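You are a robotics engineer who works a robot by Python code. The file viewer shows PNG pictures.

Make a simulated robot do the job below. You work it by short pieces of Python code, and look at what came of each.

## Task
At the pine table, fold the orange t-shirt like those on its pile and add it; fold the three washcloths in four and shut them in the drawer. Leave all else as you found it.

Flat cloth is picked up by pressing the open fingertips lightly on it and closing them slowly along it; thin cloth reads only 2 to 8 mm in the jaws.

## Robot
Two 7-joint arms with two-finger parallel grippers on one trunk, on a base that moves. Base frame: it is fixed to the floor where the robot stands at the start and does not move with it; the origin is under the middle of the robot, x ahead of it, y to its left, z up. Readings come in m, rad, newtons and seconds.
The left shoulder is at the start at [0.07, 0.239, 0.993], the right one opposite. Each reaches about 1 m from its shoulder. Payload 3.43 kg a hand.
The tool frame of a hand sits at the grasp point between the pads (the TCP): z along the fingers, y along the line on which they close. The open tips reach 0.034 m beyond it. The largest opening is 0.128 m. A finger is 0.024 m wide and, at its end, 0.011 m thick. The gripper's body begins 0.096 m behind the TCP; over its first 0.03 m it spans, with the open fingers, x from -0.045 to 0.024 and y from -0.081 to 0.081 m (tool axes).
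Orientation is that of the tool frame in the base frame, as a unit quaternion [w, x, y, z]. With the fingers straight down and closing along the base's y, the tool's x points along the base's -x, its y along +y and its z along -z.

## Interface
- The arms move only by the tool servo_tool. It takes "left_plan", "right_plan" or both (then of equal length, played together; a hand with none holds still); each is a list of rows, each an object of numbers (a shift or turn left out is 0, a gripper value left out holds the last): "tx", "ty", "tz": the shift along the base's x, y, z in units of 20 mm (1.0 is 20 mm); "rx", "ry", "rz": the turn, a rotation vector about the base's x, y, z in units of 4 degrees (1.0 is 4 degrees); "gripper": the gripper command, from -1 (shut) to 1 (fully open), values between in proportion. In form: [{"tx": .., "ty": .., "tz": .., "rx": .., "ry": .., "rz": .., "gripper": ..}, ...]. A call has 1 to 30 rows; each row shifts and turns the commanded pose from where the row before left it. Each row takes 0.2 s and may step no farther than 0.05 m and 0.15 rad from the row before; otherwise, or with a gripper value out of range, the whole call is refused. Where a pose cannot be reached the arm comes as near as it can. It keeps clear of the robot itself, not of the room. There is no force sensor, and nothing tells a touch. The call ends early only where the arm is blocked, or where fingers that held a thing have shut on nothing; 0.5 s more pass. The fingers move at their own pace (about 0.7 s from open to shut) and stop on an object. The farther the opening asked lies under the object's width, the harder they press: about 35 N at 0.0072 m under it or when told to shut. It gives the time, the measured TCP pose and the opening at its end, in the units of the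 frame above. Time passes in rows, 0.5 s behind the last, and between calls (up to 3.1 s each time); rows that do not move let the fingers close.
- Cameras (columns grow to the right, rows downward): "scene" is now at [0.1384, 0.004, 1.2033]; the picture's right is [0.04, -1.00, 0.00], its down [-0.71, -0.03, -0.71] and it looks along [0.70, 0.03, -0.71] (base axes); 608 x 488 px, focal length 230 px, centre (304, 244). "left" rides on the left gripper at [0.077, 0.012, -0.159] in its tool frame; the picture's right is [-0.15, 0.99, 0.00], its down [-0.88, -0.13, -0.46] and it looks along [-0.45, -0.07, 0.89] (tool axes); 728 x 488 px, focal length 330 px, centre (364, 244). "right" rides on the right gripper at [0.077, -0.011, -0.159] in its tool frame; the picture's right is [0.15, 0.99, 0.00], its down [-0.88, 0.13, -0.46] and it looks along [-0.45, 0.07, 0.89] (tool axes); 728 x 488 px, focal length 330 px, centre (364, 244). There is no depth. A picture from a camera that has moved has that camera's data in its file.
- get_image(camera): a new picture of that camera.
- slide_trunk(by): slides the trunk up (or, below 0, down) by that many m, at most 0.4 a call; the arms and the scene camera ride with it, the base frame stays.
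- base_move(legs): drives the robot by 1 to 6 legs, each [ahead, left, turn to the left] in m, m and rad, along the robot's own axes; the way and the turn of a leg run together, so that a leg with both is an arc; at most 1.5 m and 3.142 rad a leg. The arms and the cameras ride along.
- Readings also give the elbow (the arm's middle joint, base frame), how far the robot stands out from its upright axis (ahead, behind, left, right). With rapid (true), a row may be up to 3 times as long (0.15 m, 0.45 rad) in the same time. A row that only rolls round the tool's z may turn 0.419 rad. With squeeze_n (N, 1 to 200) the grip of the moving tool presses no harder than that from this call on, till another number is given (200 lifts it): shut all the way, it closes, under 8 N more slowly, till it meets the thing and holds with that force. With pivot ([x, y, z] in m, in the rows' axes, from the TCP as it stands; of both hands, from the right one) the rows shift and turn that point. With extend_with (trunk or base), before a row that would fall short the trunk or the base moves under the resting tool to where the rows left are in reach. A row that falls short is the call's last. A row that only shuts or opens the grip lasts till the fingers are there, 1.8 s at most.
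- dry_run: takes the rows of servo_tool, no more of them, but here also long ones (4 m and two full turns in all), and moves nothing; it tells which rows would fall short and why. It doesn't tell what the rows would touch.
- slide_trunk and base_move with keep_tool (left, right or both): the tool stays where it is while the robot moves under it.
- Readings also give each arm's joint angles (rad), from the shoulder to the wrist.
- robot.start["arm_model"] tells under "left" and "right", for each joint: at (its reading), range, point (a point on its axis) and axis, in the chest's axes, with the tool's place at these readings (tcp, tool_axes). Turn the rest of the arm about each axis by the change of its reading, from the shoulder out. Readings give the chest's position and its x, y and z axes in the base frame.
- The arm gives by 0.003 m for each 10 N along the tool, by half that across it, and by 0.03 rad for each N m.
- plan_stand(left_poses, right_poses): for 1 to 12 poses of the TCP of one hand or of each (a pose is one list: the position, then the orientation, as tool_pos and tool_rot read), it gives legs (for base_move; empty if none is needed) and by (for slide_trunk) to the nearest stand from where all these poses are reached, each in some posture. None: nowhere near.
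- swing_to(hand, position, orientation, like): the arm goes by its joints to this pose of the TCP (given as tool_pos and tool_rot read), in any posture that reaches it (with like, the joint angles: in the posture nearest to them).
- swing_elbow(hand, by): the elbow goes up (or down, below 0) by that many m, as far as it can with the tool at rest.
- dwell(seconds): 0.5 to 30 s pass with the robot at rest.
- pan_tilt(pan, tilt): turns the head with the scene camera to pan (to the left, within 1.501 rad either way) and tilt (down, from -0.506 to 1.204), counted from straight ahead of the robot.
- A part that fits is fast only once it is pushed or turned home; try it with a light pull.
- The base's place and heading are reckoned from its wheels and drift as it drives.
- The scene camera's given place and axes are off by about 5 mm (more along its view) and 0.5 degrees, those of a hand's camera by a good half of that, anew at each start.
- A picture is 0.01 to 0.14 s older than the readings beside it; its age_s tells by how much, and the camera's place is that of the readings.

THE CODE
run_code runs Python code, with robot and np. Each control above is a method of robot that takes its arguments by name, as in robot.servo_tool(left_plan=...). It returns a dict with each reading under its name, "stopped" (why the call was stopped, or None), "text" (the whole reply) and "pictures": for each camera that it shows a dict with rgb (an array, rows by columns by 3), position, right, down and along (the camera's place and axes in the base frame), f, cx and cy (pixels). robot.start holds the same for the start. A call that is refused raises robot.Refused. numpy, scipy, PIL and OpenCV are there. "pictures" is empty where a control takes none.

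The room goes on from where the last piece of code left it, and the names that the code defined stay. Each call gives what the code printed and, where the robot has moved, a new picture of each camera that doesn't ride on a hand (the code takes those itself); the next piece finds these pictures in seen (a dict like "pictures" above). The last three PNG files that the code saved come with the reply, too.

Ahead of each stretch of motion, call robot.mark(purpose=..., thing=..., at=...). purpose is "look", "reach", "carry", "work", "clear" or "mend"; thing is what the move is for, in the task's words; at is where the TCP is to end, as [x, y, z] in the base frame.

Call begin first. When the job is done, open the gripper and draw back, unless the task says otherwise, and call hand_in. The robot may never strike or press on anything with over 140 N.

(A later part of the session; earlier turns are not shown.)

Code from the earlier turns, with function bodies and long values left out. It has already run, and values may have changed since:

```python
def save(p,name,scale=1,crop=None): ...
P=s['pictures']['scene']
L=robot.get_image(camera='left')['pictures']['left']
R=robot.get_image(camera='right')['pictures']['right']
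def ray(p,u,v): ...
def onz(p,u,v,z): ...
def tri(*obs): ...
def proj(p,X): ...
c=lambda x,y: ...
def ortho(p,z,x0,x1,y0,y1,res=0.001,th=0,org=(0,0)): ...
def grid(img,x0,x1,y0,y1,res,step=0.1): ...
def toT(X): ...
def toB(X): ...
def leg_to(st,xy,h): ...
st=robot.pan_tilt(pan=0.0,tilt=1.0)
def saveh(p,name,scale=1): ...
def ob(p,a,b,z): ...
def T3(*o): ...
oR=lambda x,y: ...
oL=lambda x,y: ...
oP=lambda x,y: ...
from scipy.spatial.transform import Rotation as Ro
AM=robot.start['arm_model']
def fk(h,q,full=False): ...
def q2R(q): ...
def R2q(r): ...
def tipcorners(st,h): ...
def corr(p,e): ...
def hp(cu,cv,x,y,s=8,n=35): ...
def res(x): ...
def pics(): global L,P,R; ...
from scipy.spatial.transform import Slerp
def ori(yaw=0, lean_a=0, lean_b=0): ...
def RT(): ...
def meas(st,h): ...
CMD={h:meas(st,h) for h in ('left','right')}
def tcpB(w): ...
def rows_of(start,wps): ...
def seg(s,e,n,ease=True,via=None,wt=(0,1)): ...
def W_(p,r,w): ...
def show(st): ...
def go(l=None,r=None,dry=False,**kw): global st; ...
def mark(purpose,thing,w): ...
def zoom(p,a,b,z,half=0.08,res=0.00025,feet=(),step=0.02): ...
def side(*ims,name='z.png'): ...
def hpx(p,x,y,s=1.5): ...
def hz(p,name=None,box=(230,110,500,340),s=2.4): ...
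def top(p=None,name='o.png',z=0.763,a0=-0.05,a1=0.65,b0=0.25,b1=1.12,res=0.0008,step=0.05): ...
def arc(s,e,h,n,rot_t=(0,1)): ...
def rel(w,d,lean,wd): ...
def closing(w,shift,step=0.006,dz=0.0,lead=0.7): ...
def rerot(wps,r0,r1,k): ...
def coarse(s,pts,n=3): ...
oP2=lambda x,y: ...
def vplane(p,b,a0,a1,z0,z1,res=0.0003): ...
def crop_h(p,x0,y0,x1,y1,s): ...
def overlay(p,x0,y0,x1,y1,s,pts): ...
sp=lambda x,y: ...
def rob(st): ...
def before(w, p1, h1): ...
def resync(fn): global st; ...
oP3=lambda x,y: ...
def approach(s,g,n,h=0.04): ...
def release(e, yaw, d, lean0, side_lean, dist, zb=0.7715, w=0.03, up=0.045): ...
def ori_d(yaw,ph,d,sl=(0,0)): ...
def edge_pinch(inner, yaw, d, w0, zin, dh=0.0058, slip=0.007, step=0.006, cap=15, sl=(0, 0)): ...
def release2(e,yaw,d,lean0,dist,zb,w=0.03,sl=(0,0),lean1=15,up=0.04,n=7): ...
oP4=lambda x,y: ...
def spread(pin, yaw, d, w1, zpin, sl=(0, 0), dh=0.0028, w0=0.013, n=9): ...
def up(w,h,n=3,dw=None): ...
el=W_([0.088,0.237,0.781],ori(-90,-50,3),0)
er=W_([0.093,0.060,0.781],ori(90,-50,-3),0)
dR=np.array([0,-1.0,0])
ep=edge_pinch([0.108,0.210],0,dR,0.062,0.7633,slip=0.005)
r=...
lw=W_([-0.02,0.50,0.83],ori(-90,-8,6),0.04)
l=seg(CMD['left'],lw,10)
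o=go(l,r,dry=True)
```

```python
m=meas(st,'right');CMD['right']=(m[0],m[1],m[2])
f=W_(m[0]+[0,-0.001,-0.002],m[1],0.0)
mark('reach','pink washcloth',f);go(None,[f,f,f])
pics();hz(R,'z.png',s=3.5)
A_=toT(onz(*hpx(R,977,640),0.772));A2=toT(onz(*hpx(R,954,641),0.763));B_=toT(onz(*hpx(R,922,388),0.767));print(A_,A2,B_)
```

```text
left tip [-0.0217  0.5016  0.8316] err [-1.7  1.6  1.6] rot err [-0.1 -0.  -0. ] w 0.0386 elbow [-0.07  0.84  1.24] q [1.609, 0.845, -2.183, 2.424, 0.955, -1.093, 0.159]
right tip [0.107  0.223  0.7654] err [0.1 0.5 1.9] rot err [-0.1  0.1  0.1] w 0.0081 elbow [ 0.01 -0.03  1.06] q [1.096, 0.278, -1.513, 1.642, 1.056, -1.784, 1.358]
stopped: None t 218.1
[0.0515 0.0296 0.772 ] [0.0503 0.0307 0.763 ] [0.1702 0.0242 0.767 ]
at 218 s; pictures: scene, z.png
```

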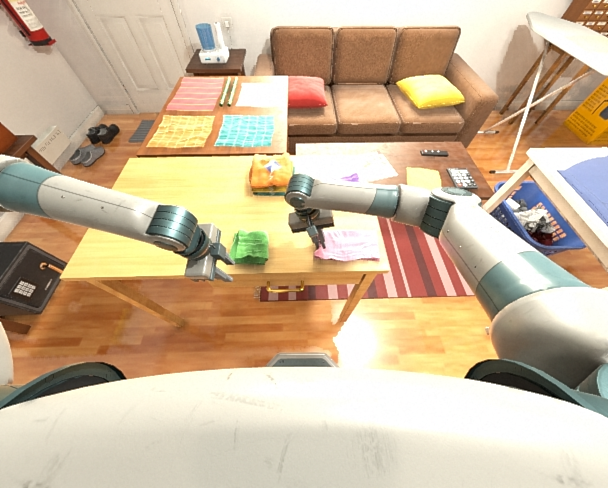

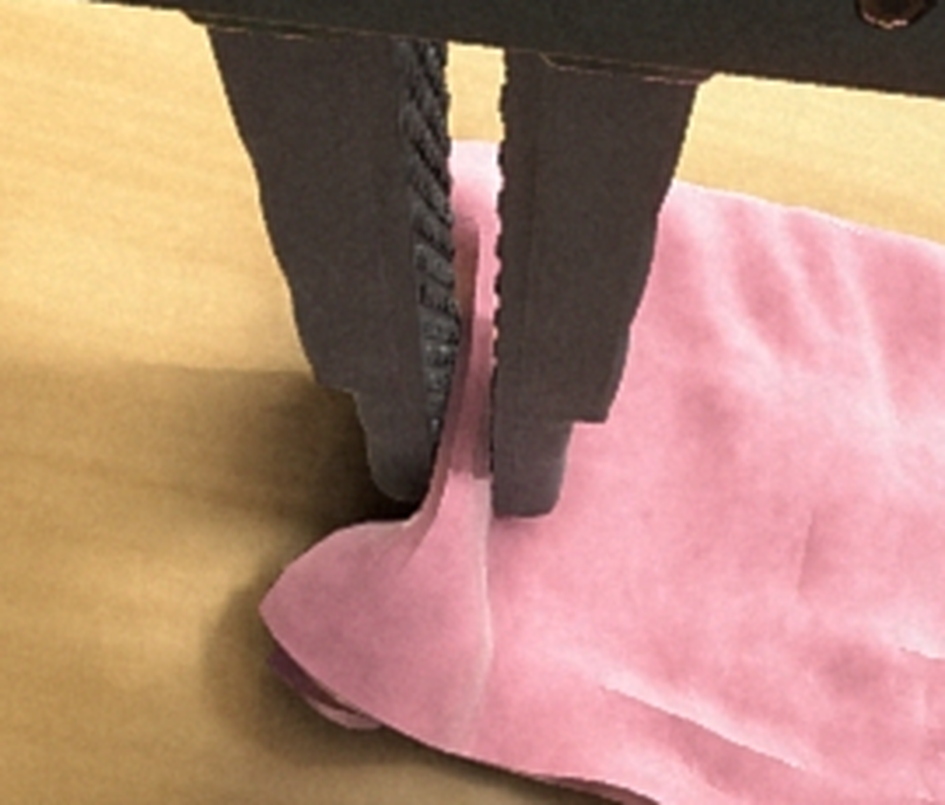

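```python
er=W_([0.108,0.075,0.792],ori_d(0,55,dR),0)
rr=arc(CMD['right'],er,0.048,17)
o=go(None,rr,dry=True)
if 'every row' in o['text']:
    mark('work','pink washcloth',er);go(None,rr[:8])
    pics();saveh(R,'r.png',1.5);save(P,'s.png',8,(280,180,420,290))
```

```text
every row is in reach
left tip [-0.0215  0.5008  0.8318] err [-1.5  0.8  1.8] rot err [-0.1  0.1 -0. ] w 0.0386 elbow [-0.07  0.84  1.24] q [1.609, 0.845, -2.183, 2.424, 0.955, -1.093, 0.159]
right tip [0.107  0.1541 0.8227] err [-0.5 -2.  -1.3] rot err [0.1 0.1 0.1] w 0.0078 elbow [-0.08 -0.21  1.07] q [0.976, 0.737, -1.208, 1.909, 1.292, -1.382, 1.066]
stopped: None t 221.0
at 221 s; pictures: scene, r.png, s.png
```

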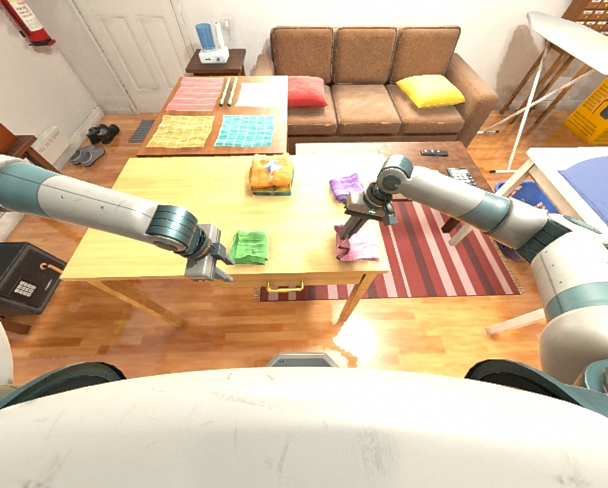

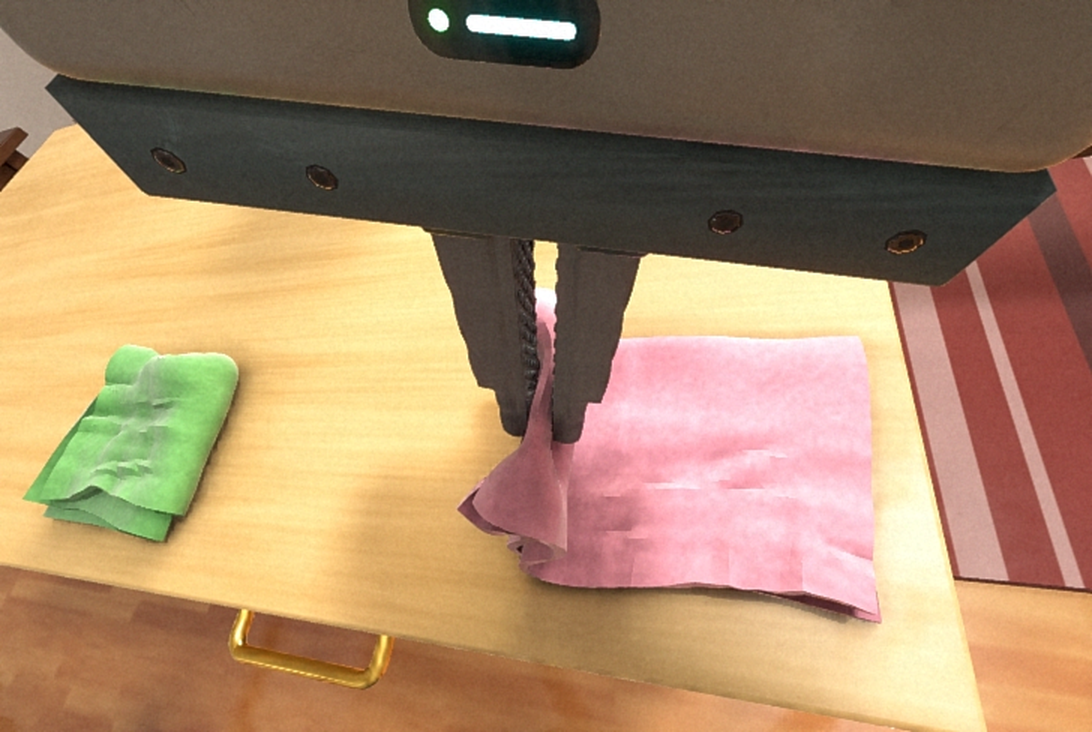

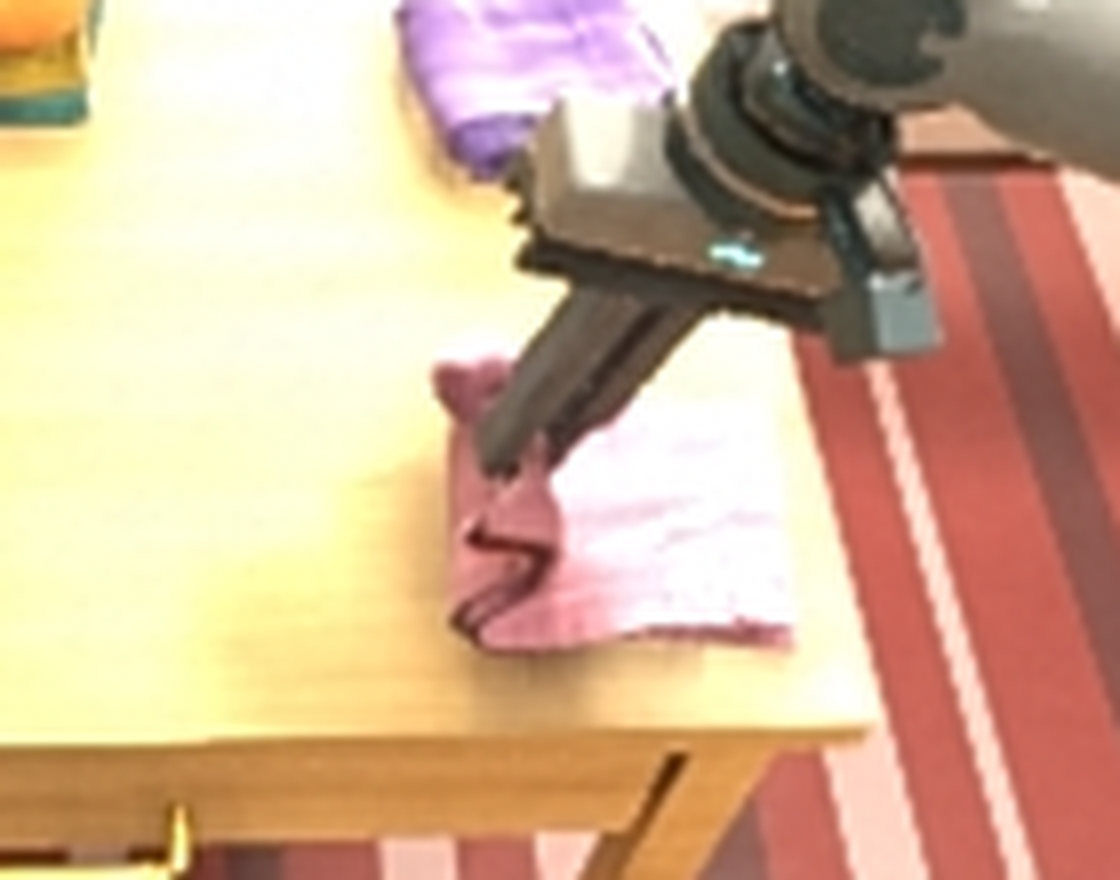

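```python
c_=CMD['right'];CMD['right']=(c_[0]+[0.0005,-0.002,-0.0023],c_[1],c_[2])
er=W_([0.108,0.074,0.792],ori_d(0,55,dR),0)
r=release2(er,0,dR,55,0.075,0.780)
o=go(None,rr[8:]+r,dry=True)
if 'every row' in o['text']:
    mark('work','pink washcloth',er);go(None,rr[8:])
    pics();saveh(R,'r0.png',1.5)
    mark('clear','pink washcloth',r[-1]);go(None,r)
    pics();saveh(R,'r.png',1.5);side(top(R,None,z=0.772,a0=-0.02,a1=0.22,b0=-0.04,b1=0.2,res=0.0004,step=0.02),top(P,None,z=0.772,a0=-0.02,a1=0.22,b0=-0.04,b1=0.2,res=0.0004,step=0.02),name='o.png')
```

```text
every row is in reach
left tip [-0.0216  0.5002  0.8319] err [-1.6  0.2  1.9] rot err [-0.1  0.1 -0. ] w 0.0386 elbow [-0.07  0.84  1.24] q [1.609, 0.845, -2.183, 2.423, 0.956, -1.093, 0.157]
right tip [0.1071 0.075  0.7934] err [-0.9 -0.   1.4] rot err [ 0.1 -0.3 -0. ] w 0.0077 elbow [-0.2  -0.28  1.03] q [0.59, 0.937, -0.911, 1.564, 2.025, -1.054, 0.117]
stopped: None t 224.1
left tip [-0.0215  0.5006  0.8317] err [-1.5  0.6  1.7] rot err [-0.1  0.1 -0. ] w 0.0386 elbow [-0.07  0.84  1.24] q [1.611, 0.845, -2.182, 2.424, 0.958, -1.093, 0.157]
right tip [ 0.1078 -0.013   0.8222] err [-0.2  0.   2.2] rot err [-0.1  0.1  0. ] w 0.0297 elbow [-0.12 -0.27  1.11] q [1.021, 0.915, -1.239, 1.909, 1.222, -1.569, 0.941]
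stopped: None t 226.9
at 227 s; pictures: scene, r0.png, r.png, o.png
```

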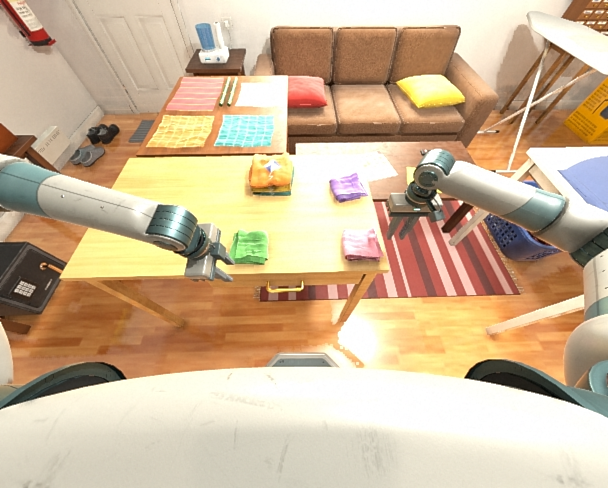

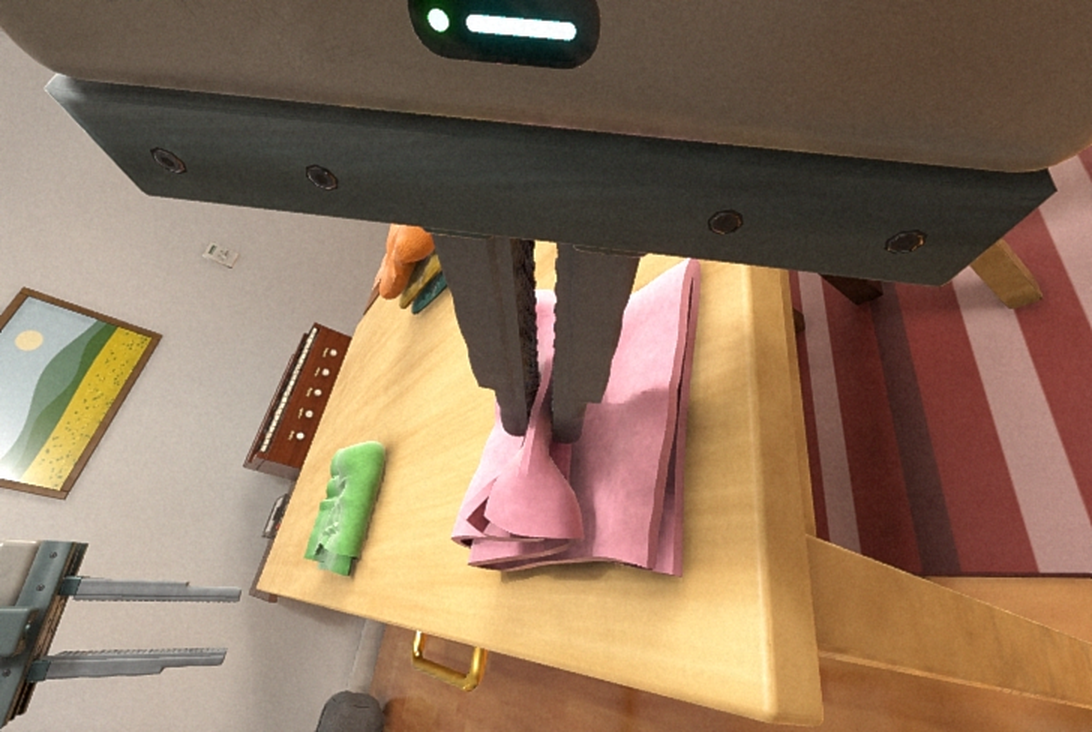

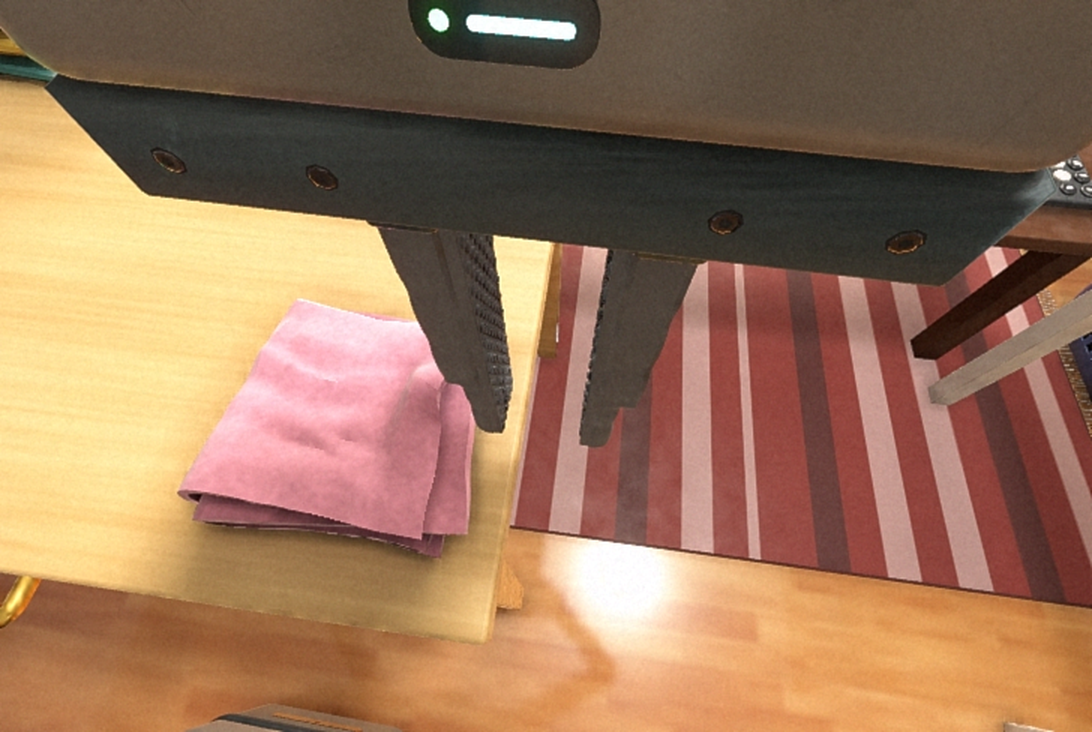

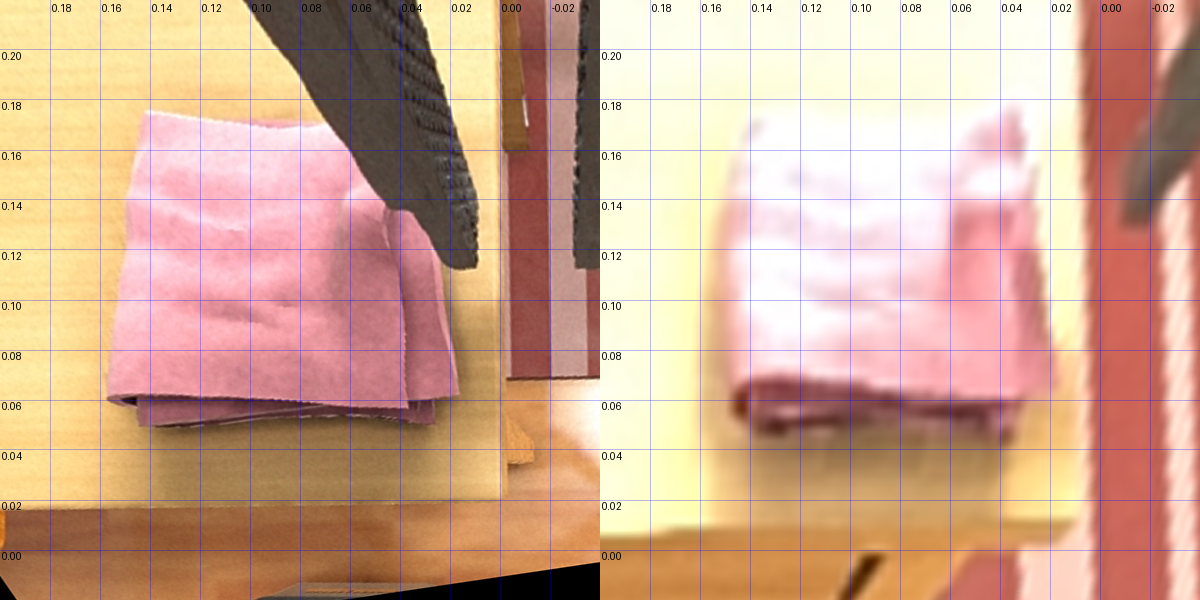

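```python
saveh(L,'l.png',1.5);save(P,'s.png',10,(235,255,345,315))
side(top(L,None,z=0.685,a0=-0.08,a1=0.06,b0=0.25,b1=0.45,res=0.0003,step=0.02),top(P,None,z=0.685,a0=-0.08,a1=0.06,b0=0.25,b1=0.45,res=0.0003,step=0.02),name='o.png')
```

```text
at 227 s; pictures: l.png, s.png, o.png
```

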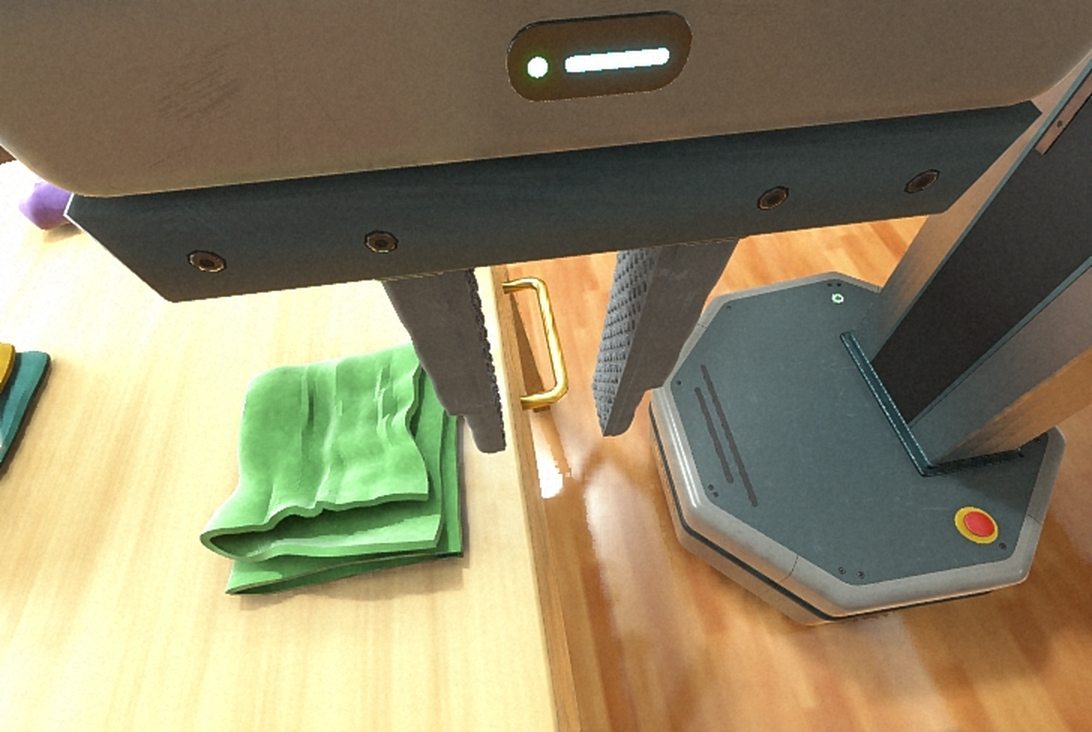

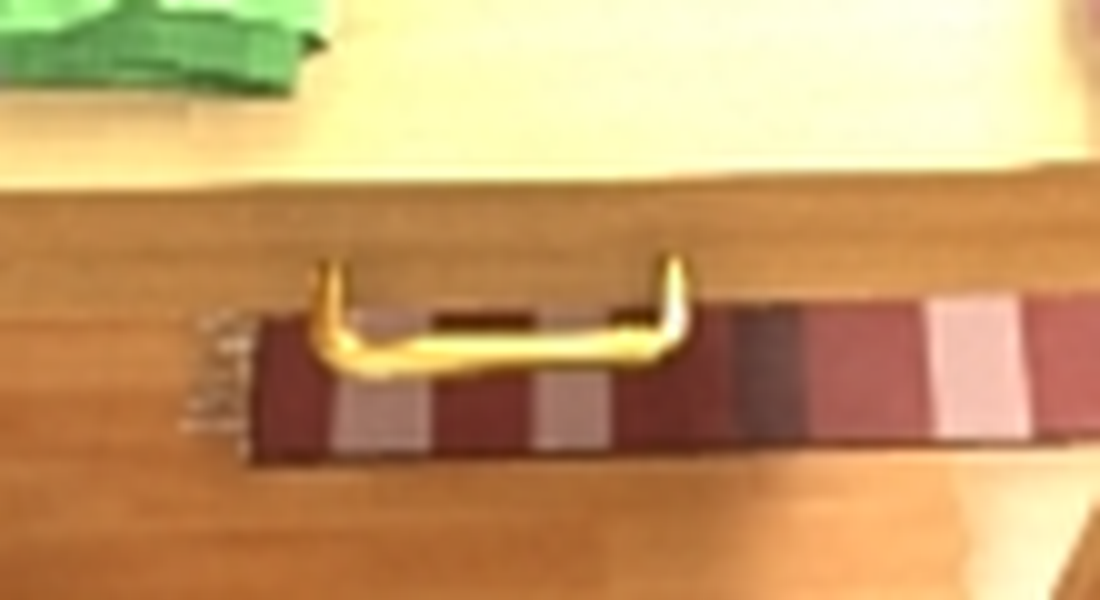

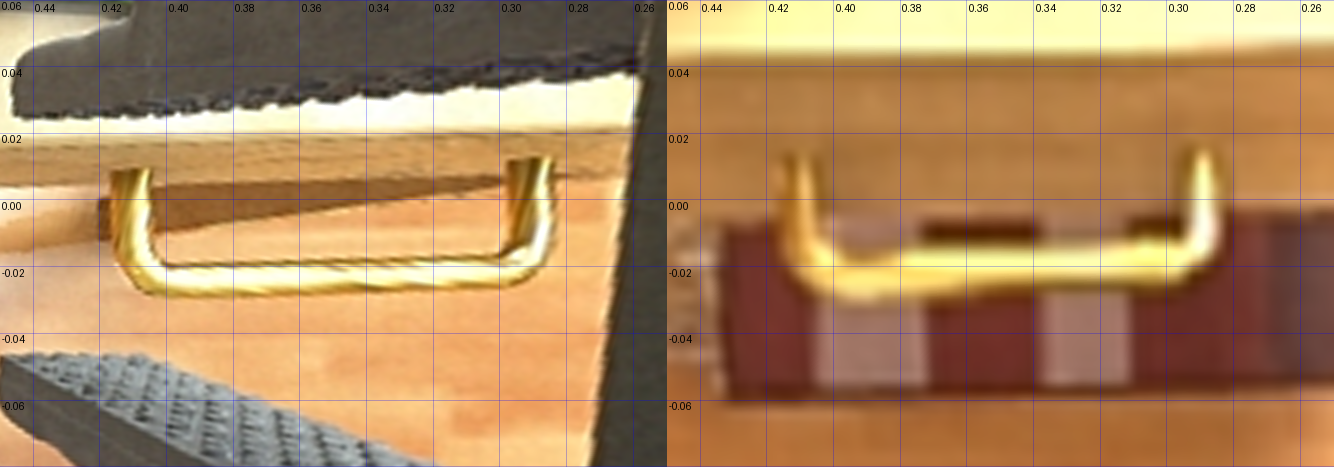

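```python
BAR=np.array([-0.0215,0.350,0.685]);PD=np.array([-1,-0.0186,0])
def hpose(s,ph,w,deep=0.013):
    o_=ori(-89,-ph,0);return W_(BAR+PD*s+o_.apply([0,0,deep])+[0.001,0,-0.001],o_,w)
h0=hpose(0,45,0.03,-0.035);h1=hpose(0,45,0.03)
l=rerot(seg(CMD['left'],h0,12,via=[[-0.075,0.40,0.80]]),CMD['left'][1],h0[1],10)+seg(h0,h1,4)
pull=[hpose(0.25*k/10,45-22*k/10,0) for k in range(1,11)]
go(l+pull,None,dry=True)
o=go(l,None,dry=True)
if 'every row' in o['text']:
    mark('reach','drawer',h1);go(l,None)
    pics();saveh(L,'l.png',1.5)
```

```text
left hand would fall short: row 3, 4, 5 (row 3: joint 4 at its end (1 is at the shoulder); short by 0.017 m and 0.052 rad; another posture of the arm reaches the last pose; with extend_with the robot looks for a place from which the rows are in reach)
left hand would fall short: row 3, 4, 5 (row 3: joint 4 at its end (1 is at the shoulder); short by 0.017 m and 0.052 rad; another posture of the arm reaches the last pose; with extend_with the robot looks for a place from which the rows are in reach)
at 227 s; pictures: scene
```

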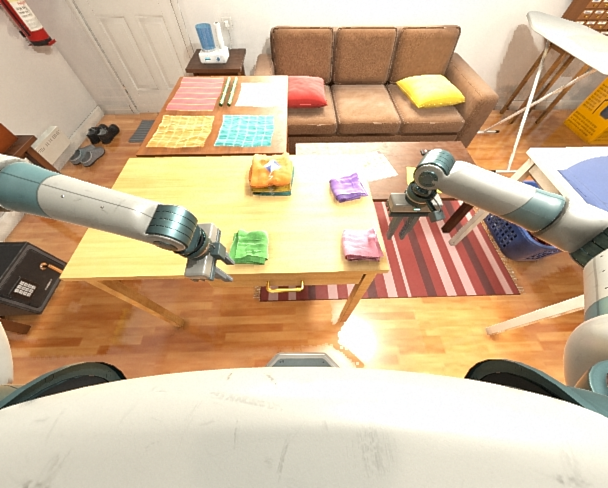

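```python
l=seg(CMD['left'],h0,12,via=[[-0.025,0.38,0.81],[-0.055,0.35,0.76]])
sl=Slerp([0,1],Ro.concatenate([CMD['left'][1],h0[1]]))
l=[(w[0],sl(float(((i+1)/12)**1.5)),w[2]) for i,w in enumerate(l)]+seg(h0,h1,4)
def clear_edge(wps):
    m=1
    for p,o_,w in wps:
        for zt,th in ((0,0.011),(-0.03,0.018),(-0.07,0.022),(-0.12,0.027)):
            q=p+o_.apply([0,0,zt]);ys=[q+o_.apply([0,s*(w/2+th),0]) for s in(-1,1)];q=max(ys,key=lambda x:x[0])
            m=min(m,np.hypot(max(0.008-q[0],0),max(q[2]-0.76,0)))
    return m
print(clear_edge(l[:12]),clear_edge(l))
go(l+pull,None,dry=True)
o=go(l,None,dry=True)
if 'every row' in o['text']:
    mark('reach','drawer',h1);go(l,None)
    pics();saveh(L,'l.png',1.5)
```

```text
0.029412872828537093 0.0009256356242054523
every row is in reach
every row is in reach
left tip [-0.0127  0.3493  0.6764] err [-1.4 -0.7  1.6] rot err [-0.  -0.1  0. ] w 0.0297 elbow [-0.06  0.63  0.97] q [0.894, 0.3, -2.171, 2.077, -0.086, -1.768, 0.574]
right tip [ 0.1079 -0.0135  0.8219] err [-0.1 -0.5  1.9] rot err [-0.   0.1  0. ] w 0.0297 elbow [-0.12 -0.27  1.11] q [1.019, 0.915, -1.241, 1.906, 1.222, -1.567, 0.939]
stopped: None t 230.8
at 231 s; pictures: scene, l.png
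```

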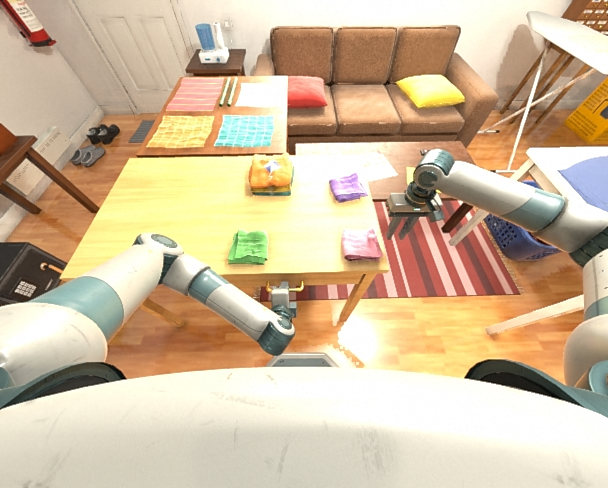

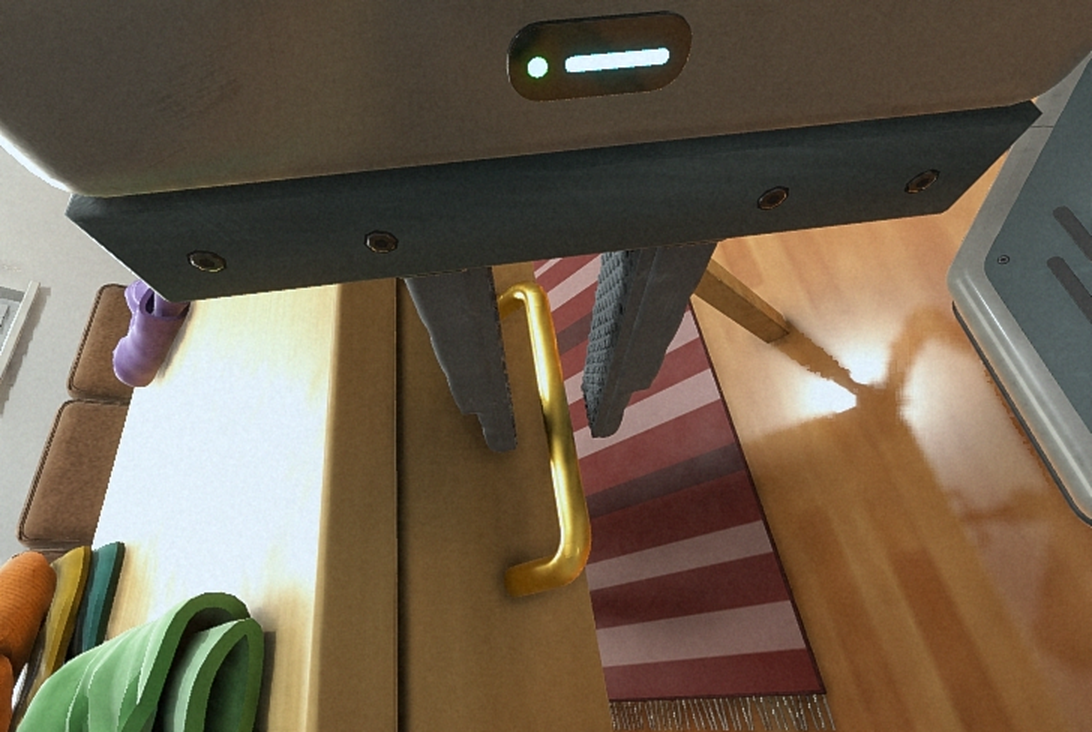

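```python
hc=hpose(0,45,0)
n=15;pull=[]
for i in range(1,n+1):
    t=i/n;u=0.3*t+0.7*(3*t*t-2*t**3);pull.append(hpose(0.20*u,45-16*u,0))
o=go([hc]*3+pull,None,dry=True)
if 'every row' in o['text']:
    mark('work','drawer',pull[-1]);go([hc]*3+pull,None)
    pics();saveh(L,'l.png',1.5);save(P,'s.png',5,(190,220,400,380))
```

```text
every row is in reach
left tip [-0.2104  0.3449  0.6752] err [ 3.8 -1.4  2.5] rot err [-0.4 -1.   0.4] w 0.0108 elbow [-0.17  0.63  0.88] q [0.553, 0.291, -2.117, 2.285, -0.145, -2.011, 0.487]
right tip [ 0.108  -0.0137  0.8216] err [-0.  -0.7  1.6] rot err [-0.   0.1  0. ] w 0.0297 elbow [-0.12 -0.27  1.11] q [1.019, 0.913, -1.241, 1.906, 1.222, -1.567, 0.939]
stopped: None t 235.1
at 235 s; pictures: scene, l.png, s.png
```

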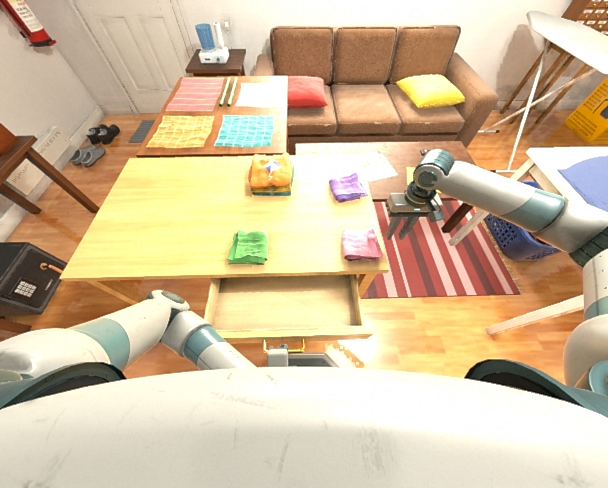

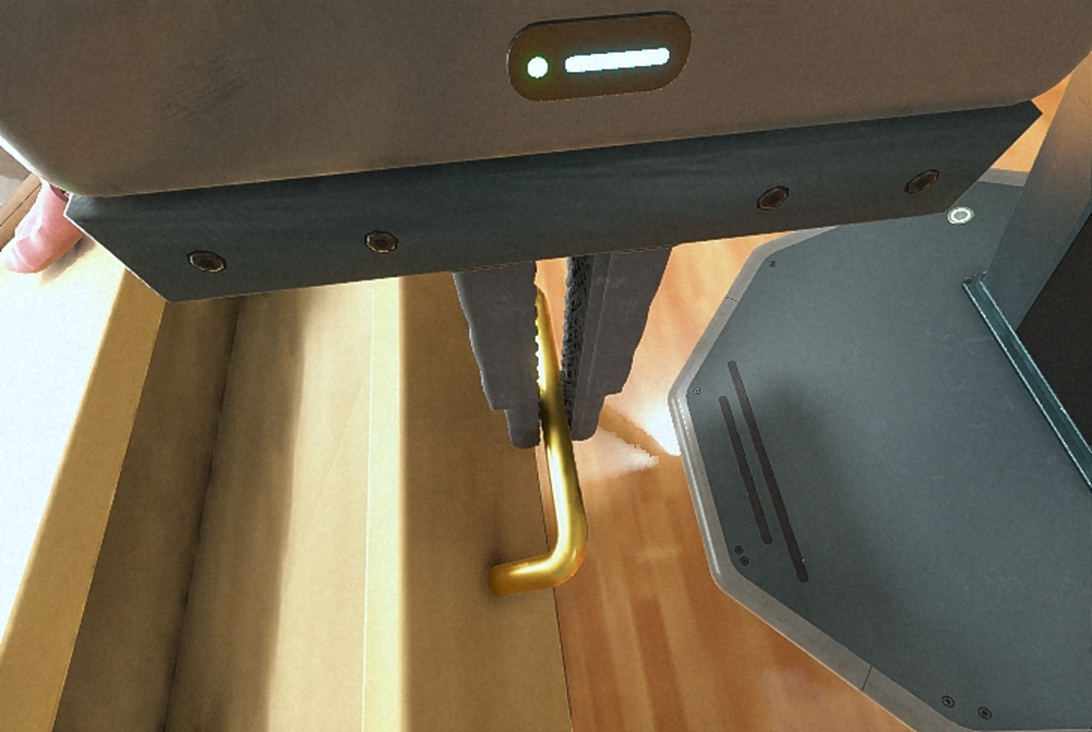

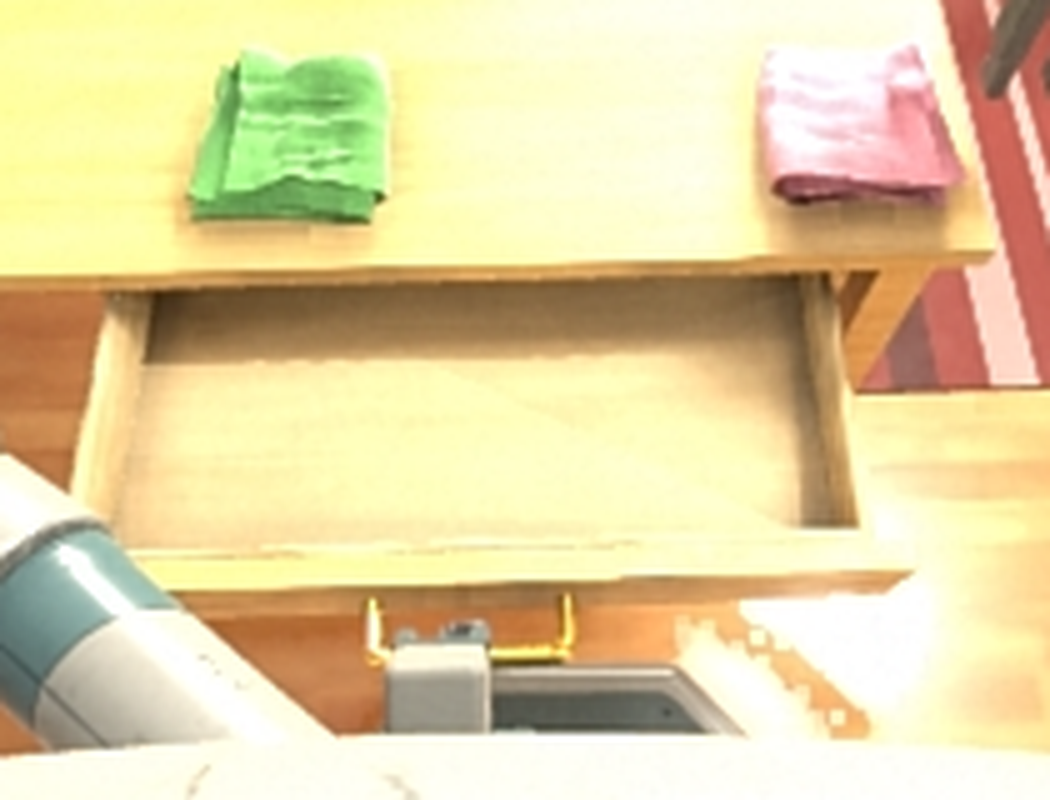

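```python
sp=lambda x,y:(P,190+x/5,220+y/5)
def onb(p,u,v,b):
    o_,d_=ray(p,u,v);o_=toT(o_);d_=RT().inv().apply(d_);return o_+d_*(b-o_[1])/d_[1]
def ona(p,u,v,a):
    o_,d_=ray(p,u,v);o_=toT(o_);d_=RT().inv().apply(d_);return o_+d_*(a-o_[0])/d_[0]
fa=-0.2165+0.033
print('front top outer',ona(*hpx(L,404,500),fa),'front bottom',ona(*hpx(L,553,600),fa))
for z in (0.715,0.722,0.73):
    print(z,'front inner',toT(onz(*hpx(L,370,500),z)),toT(onz(*sp(500,543),z)),'front outer',toT(onz(*sp(500,582),z)),'R inner top',toT(onz(*sp(857,525),z)),toT(onz(*sp(828,285),z)),'L inner top',toT(onz(*sp(83,500),z)),toT(onz(*sp(112,295),z)))
for z in (0.645,0.655,0.665): print(z,'R floor',toT(onz(*sp(800,520),z)),toT(onz(*sp(797,285),z)),'L floor',toT(onz(*sp(118,500),z)),toT(onz(*sp(150,295),z)))
side(top(P,None,z=0.722,a0=-0.26,a1=0.2,b0=0.0,b1=0.68,res=0.0006,step=0.02),name='o.png')
```

```text
front top outer [-0.1835  0.3818  0.7293] front bottom [-0.1835  0.4128  0.6404]
0.715 front inner [-0.1525  0.3734  0.715 ] [-0.1547  0.3266  0.715 ] front outer [-0.177  0.326  0.715] R inner top [-0.1453  0.1083  0.715 ] [0.0146 0.1058 0.715 ] L inner top [-0.1277  0.585   0.715 ] [0.0095 0.5957 0.715 ]
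0.722 front inner [-0.1603  0.376   0.722 ] [-0.1562  0.3262  0.722 ] front outer [-0.1784  0.3256  0.722 ] R inner top [-0.1469  0.11    0.722 ] [0.0114 0.1075 0.722 ] L inner top [-0.1295  0.5822  0.722 ] [0.0063 0.5927 0.722 ]
0.73 front inner [-0.1692  0.3789  0.73  ] [-0.158   0.3258  0.73  ] front outer [-0.1799  0.3252  0.73  ] R inner top [-0.1488  0.112   0.73  ] [0.0078 0.1095 0.73  ] L inner top [-0.1316  0.5789  0.73  ] [0.0028 0.5893 0.73  ]
0.645 R floor [-0.1254  0.129   0.645 ] [0.0465 0.1116 0.645 ] L floor [-0.1098  0.59    0.645 ] [0.0406 0.597  0.645 ]
0.655 R floor [-0.1278  0.131   0.655 ] [0.0419 0.1138 0.655 ] L floor [-0.1124  0.5862  0.655 ] [0.0361 0.5931 0.655 ]
0.665 R floor [-0.1302  0.1329  0.665 ] [0.0374 0.1161 0.665 ] L floor [-0.1149  0.5824  0.665 ] [0.0317 0.5892 0.665 ]
at 235 s; pictures: o.png
```

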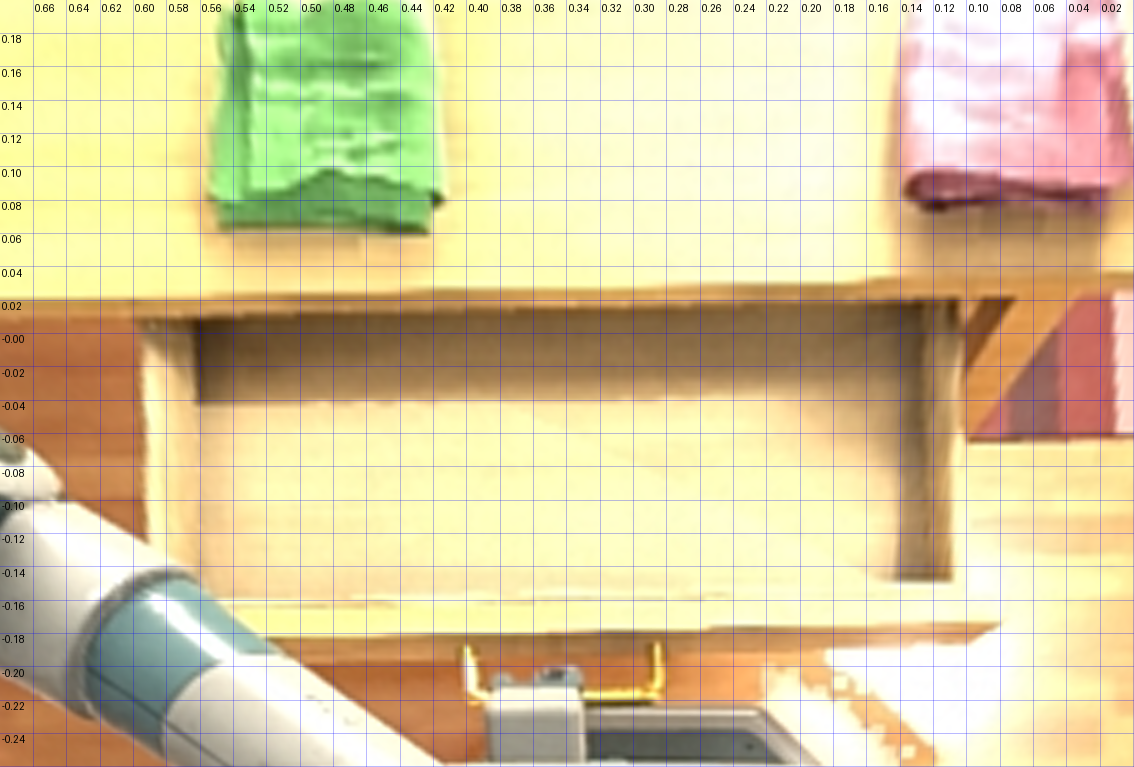

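```python
mark('work','drawer',hpose(0.25,19,0))
go([hpose(0.204,28,0),hpose(0.210,27,0)],None)
e=(meas(st,'left')[0]-CMD['left'][0])[0]
if e<0.0075 and not st['stopped']:
    l=[hpose(0.21+0.04*k/5,27-8*k/5,0) for k in range(1,6)]
    o=go(l,None,dry=True)
    if 'every row' in o['text']: go(l,None)
pics();saveh(L,'l.png',1.5);side(top(P,None,z=0.722,a0=-0.30,a1=0.2,b0=0.0,b1=0.68,res=0.0006,step=0.02),name='o.png')
```

```text
left tip [-0.2205  0.3446  0.6751] err [ 4.1 -1.5  2.6] rot err [-0.6 -0.9  0.3] w 0.0108 elbow [-0.17  0.63  0.88] q [0.539, 0.295, -2.103, 2.299, -0.124, -2.007, 0.483]
right tip [ 0.1081 -0.0135  0.8218] err [ 0.1 -0.5  1.8] rot err [-0.   0.1  0. ] w 0.0297 elbow [-0.12 -0.27  1.11] q [1.021, 0.913, -1.241, 1.906, 1.222, -1.567, 0.941]
stopped: None t 235.9
every row is in reach
left tip [-0.2434  0.3441  0.6752] err [22.9 -1.3  3.5] rot err [-0.6 -3.4  0.7] w 0.0108 elbow [-0.18  0.63  0.87] q [0.501, 0.304, -2.061, 2.328, -0.059, -2.004, 0.473]
right tip [ 0.1105 -0.0137  0.8204] err [ 2.5 -0.7  0.4] rot err [-0.   0.3  0. ] w 0.0297 elbow [-0.12 -0.27  1.11] q [1.019, 0.916, -1.241, 1.913, 1.222, -1.567, 0.944]
stopped: None t 237.3
at 237 s; pictures: scene, l.png, o.png
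```

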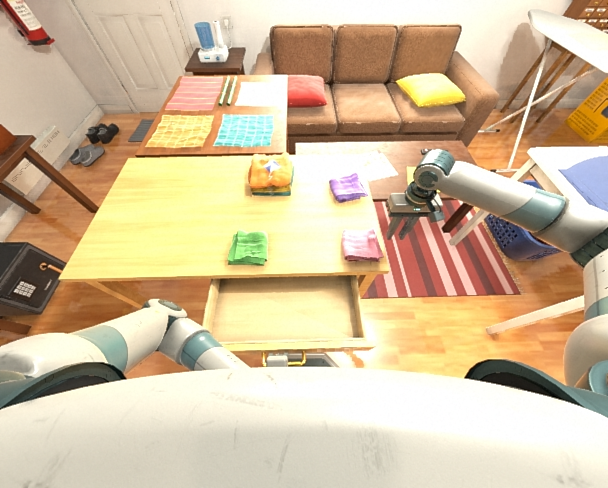

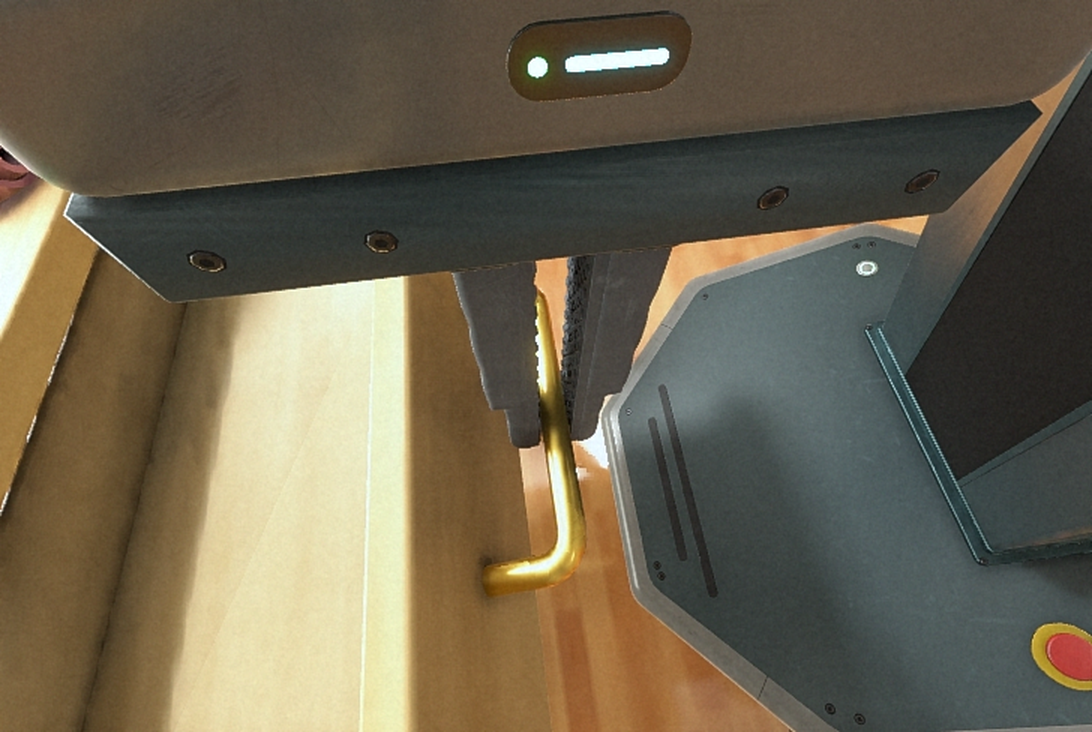

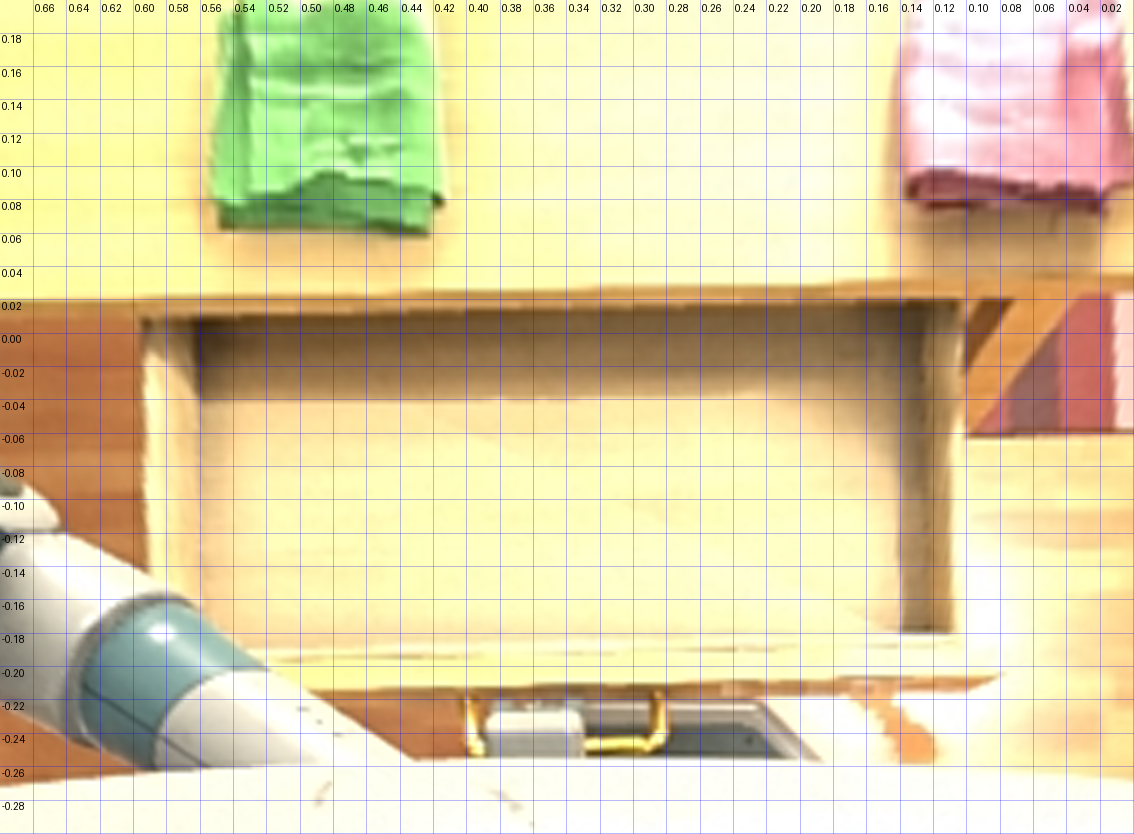

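```python
e0=hpose(0.226,22,0);e1=hpose(0.226,22,0.03);e2=hpose(0.222,18,0.03,-0.06)
l=seg(CMD['left'],e0,2)+[e1,e1]+seg(e1,e2,4)
def pick_pose(tipxy,yaw,d,ph,w,zl=0.7648,sl=(0,0)):
    # tipxy: the lower pad's edge; d: unit direction from the fold into the cloth
    d=np.array(d,float);o_=ori_d(yaw,-ph,d,sl);y=o_.apply([0,1,0]);y=y*np.sign(y@d)
    return W_(np.r_[tipxy,zl]+y*w/2,o_,w)
pp=pick_pose([0.110,0.175],0,dR,42,0.05,zl=0.775)
n=21;l2=seg(e2,pp,n,via=[[-0.15,0.30,0.85],[0.06,0.20,0.85]])
sl=Slerp([0,1],Ro.concatenate([e2[1],pp[1]]));l2=[(w[0],sl(float(np.clip((i+1)/n*1.1,0,1))),w[2]) for i,w in enumerate(l2)]
rw=W_([0.08,-0.12,0.85],ori(0,0,-10),0.05)
r=[CMD['right']]*8+seg(CMD['right'],rw,8)
print(len(l+l2),min(w[0][2] for w in l2 if w[0][0]>-0.04))
o=go(l+l2,r,dry=True)
if 'every row' in o['text']:
    mark('clear','drawer',e2);go(l,None)
    mark('reach','pink washcloth',pp);go(l2,r[8:])
    pics();saveh(L,'l.png',1.5)
```

```text
29 0.7917282651589714
left hand would fall short: row 9, 10, 11, 12, 13, 14, 15, 16, 17, 18, 19, 20, 21 (row 9: joint 4, 6 at its end (1 is at the shoulder); short by 0.015 m and 0.087 rad; another posture of the arm reaches the last pose; with extend_with the robot looks for a place from which the rows are in reach)
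at 237 s; pictures: scene
```

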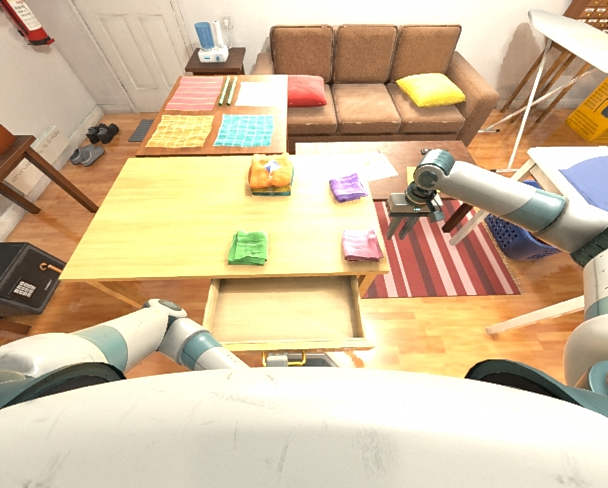

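```python
def shoulder(h):
    cp=np.array(st['chest position']);ax=np.array(st['chest axes']);return toT(cp+ax.T@np.array(AM[h]['point'][1]))
def wdist(h,wps): return np.array([np.linalg.norm(w[0]+w[1].apply([0,0,-0.27])-shoulder(h)) for w in wps])
def path(keys,ns):
    # keys: (pos, (yaw,lean_a,lean_b), width); smooth curve through them, ns rows between keys
    from scipy.interpolate import PchipInterpolator
    t=np.r_[0,np.cumsum(ns)];V=np.array([np.r_[k[0],k[1],k[2]] for k in keys],float)
    f=PchipInterpolator(np.r_[-1,t,t[-1]+1],np.vstack([V[0],V,V[-1]]))
    return [(v[:3],ori(*v[3:6]),float(v[6])) for v in f(np.arange(1,t[-1]+1))]
def steps(h,wps):
    rs=rows_of(CMD[h],wps);return round(max(np.linalg.norm([x['tx'],x['ty'],x['tz']])*0.02 for x in rs),3),round(max(np.radians(np.linalg.norm([x['rx'],x['ry'],x['rz']])*4) for x in rs),3)
l=seg(CMD['left'],e0,2)+[e1,e1]
l2=path([(e1[0],(-89,-22,0),0.03),([-0.255,0.345,0.705],(-89,-12,0),0.03),([-0.245,0.31,0.752],(-85,0,0),0.03),([-0.15,0.25,0.775],(-60,0,3),0.04),([-0.03,0.20,0.80],(-28,0,16),0.05),([0.07,0.17,0.815],(-4,0,35),0.05),(pp[0],(0,0,42),0.05)],[3,3,5,5,5,3])
print(wdist('left',l2).round(3),steps('left',l+l2),pp[0])
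r=[CMD['right']]*4+seg(CMD['right'],rw,8)
o=go(l+l2,r,dry=True)
if 'every row' in o['text']:
    mark('clear','drawer',l2[5]);go(l,None)
    mark('reach','pink washcloth',pp);go(l2,r[4:])
    pics();saveh(L,'l.png',1.5)
```

```text
[0.368 0.353 0.339 0.331 0.332 0.337 0.344 0.355 0.368 0.383 0.397 0.41
 0.423 0.435 0.448 0.461 0.473 0.485 0.497 0.511 0.524 0.543 0.562 0.572] (np.float64(0.027), np.float64(0.129)) [0.11   0.1564 0.7917]
every row is in reach
left tip [-0.2433  0.3454  0.6735] err [-1.7 -0.4  1.6] rot err [-0.   0.2 -0.4] w 0.0297 elbow [-0.17  0.64  0.88] q [0.524, 0.305, -2.061, 2.325, -0.023, -1.986, 0.468]
right tip [ 0.108  -0.0135  0.822 ] err [ 0.  -0.5  2. ] rot err [-0.   0.1  0. ] w 0.0297 elbow [-0.12 -0.27  1.11] q [1.019, 0.913, -1.241, 1.902, 1.222, -1.567, 0.937]
stopped: None t 239.0
left tip [0.1088 0.1559 0.7915] err [-1.2 -0.5 -0.2] rot err [ 0.3 -0.2 -0. ] w 0.049 elbow [-0.07  0.62  0.95] q [0.752, 0.276, -1.082, 1.648, 1.136, -1.124, 1.037]
right tip [ 0.0792 -0.12    0.8514] err [-0.8 -0.   1.4] rot err [0.2 0.2 0.1] w 0.0507 elbow [-0.21 -0.34  1.16] q [0.953, 1.21, -1.134, 1.869, 1.475, -1.389, 0.602]
stopped: None t 244.7
at 245 s; pictures: scene, l.png
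```

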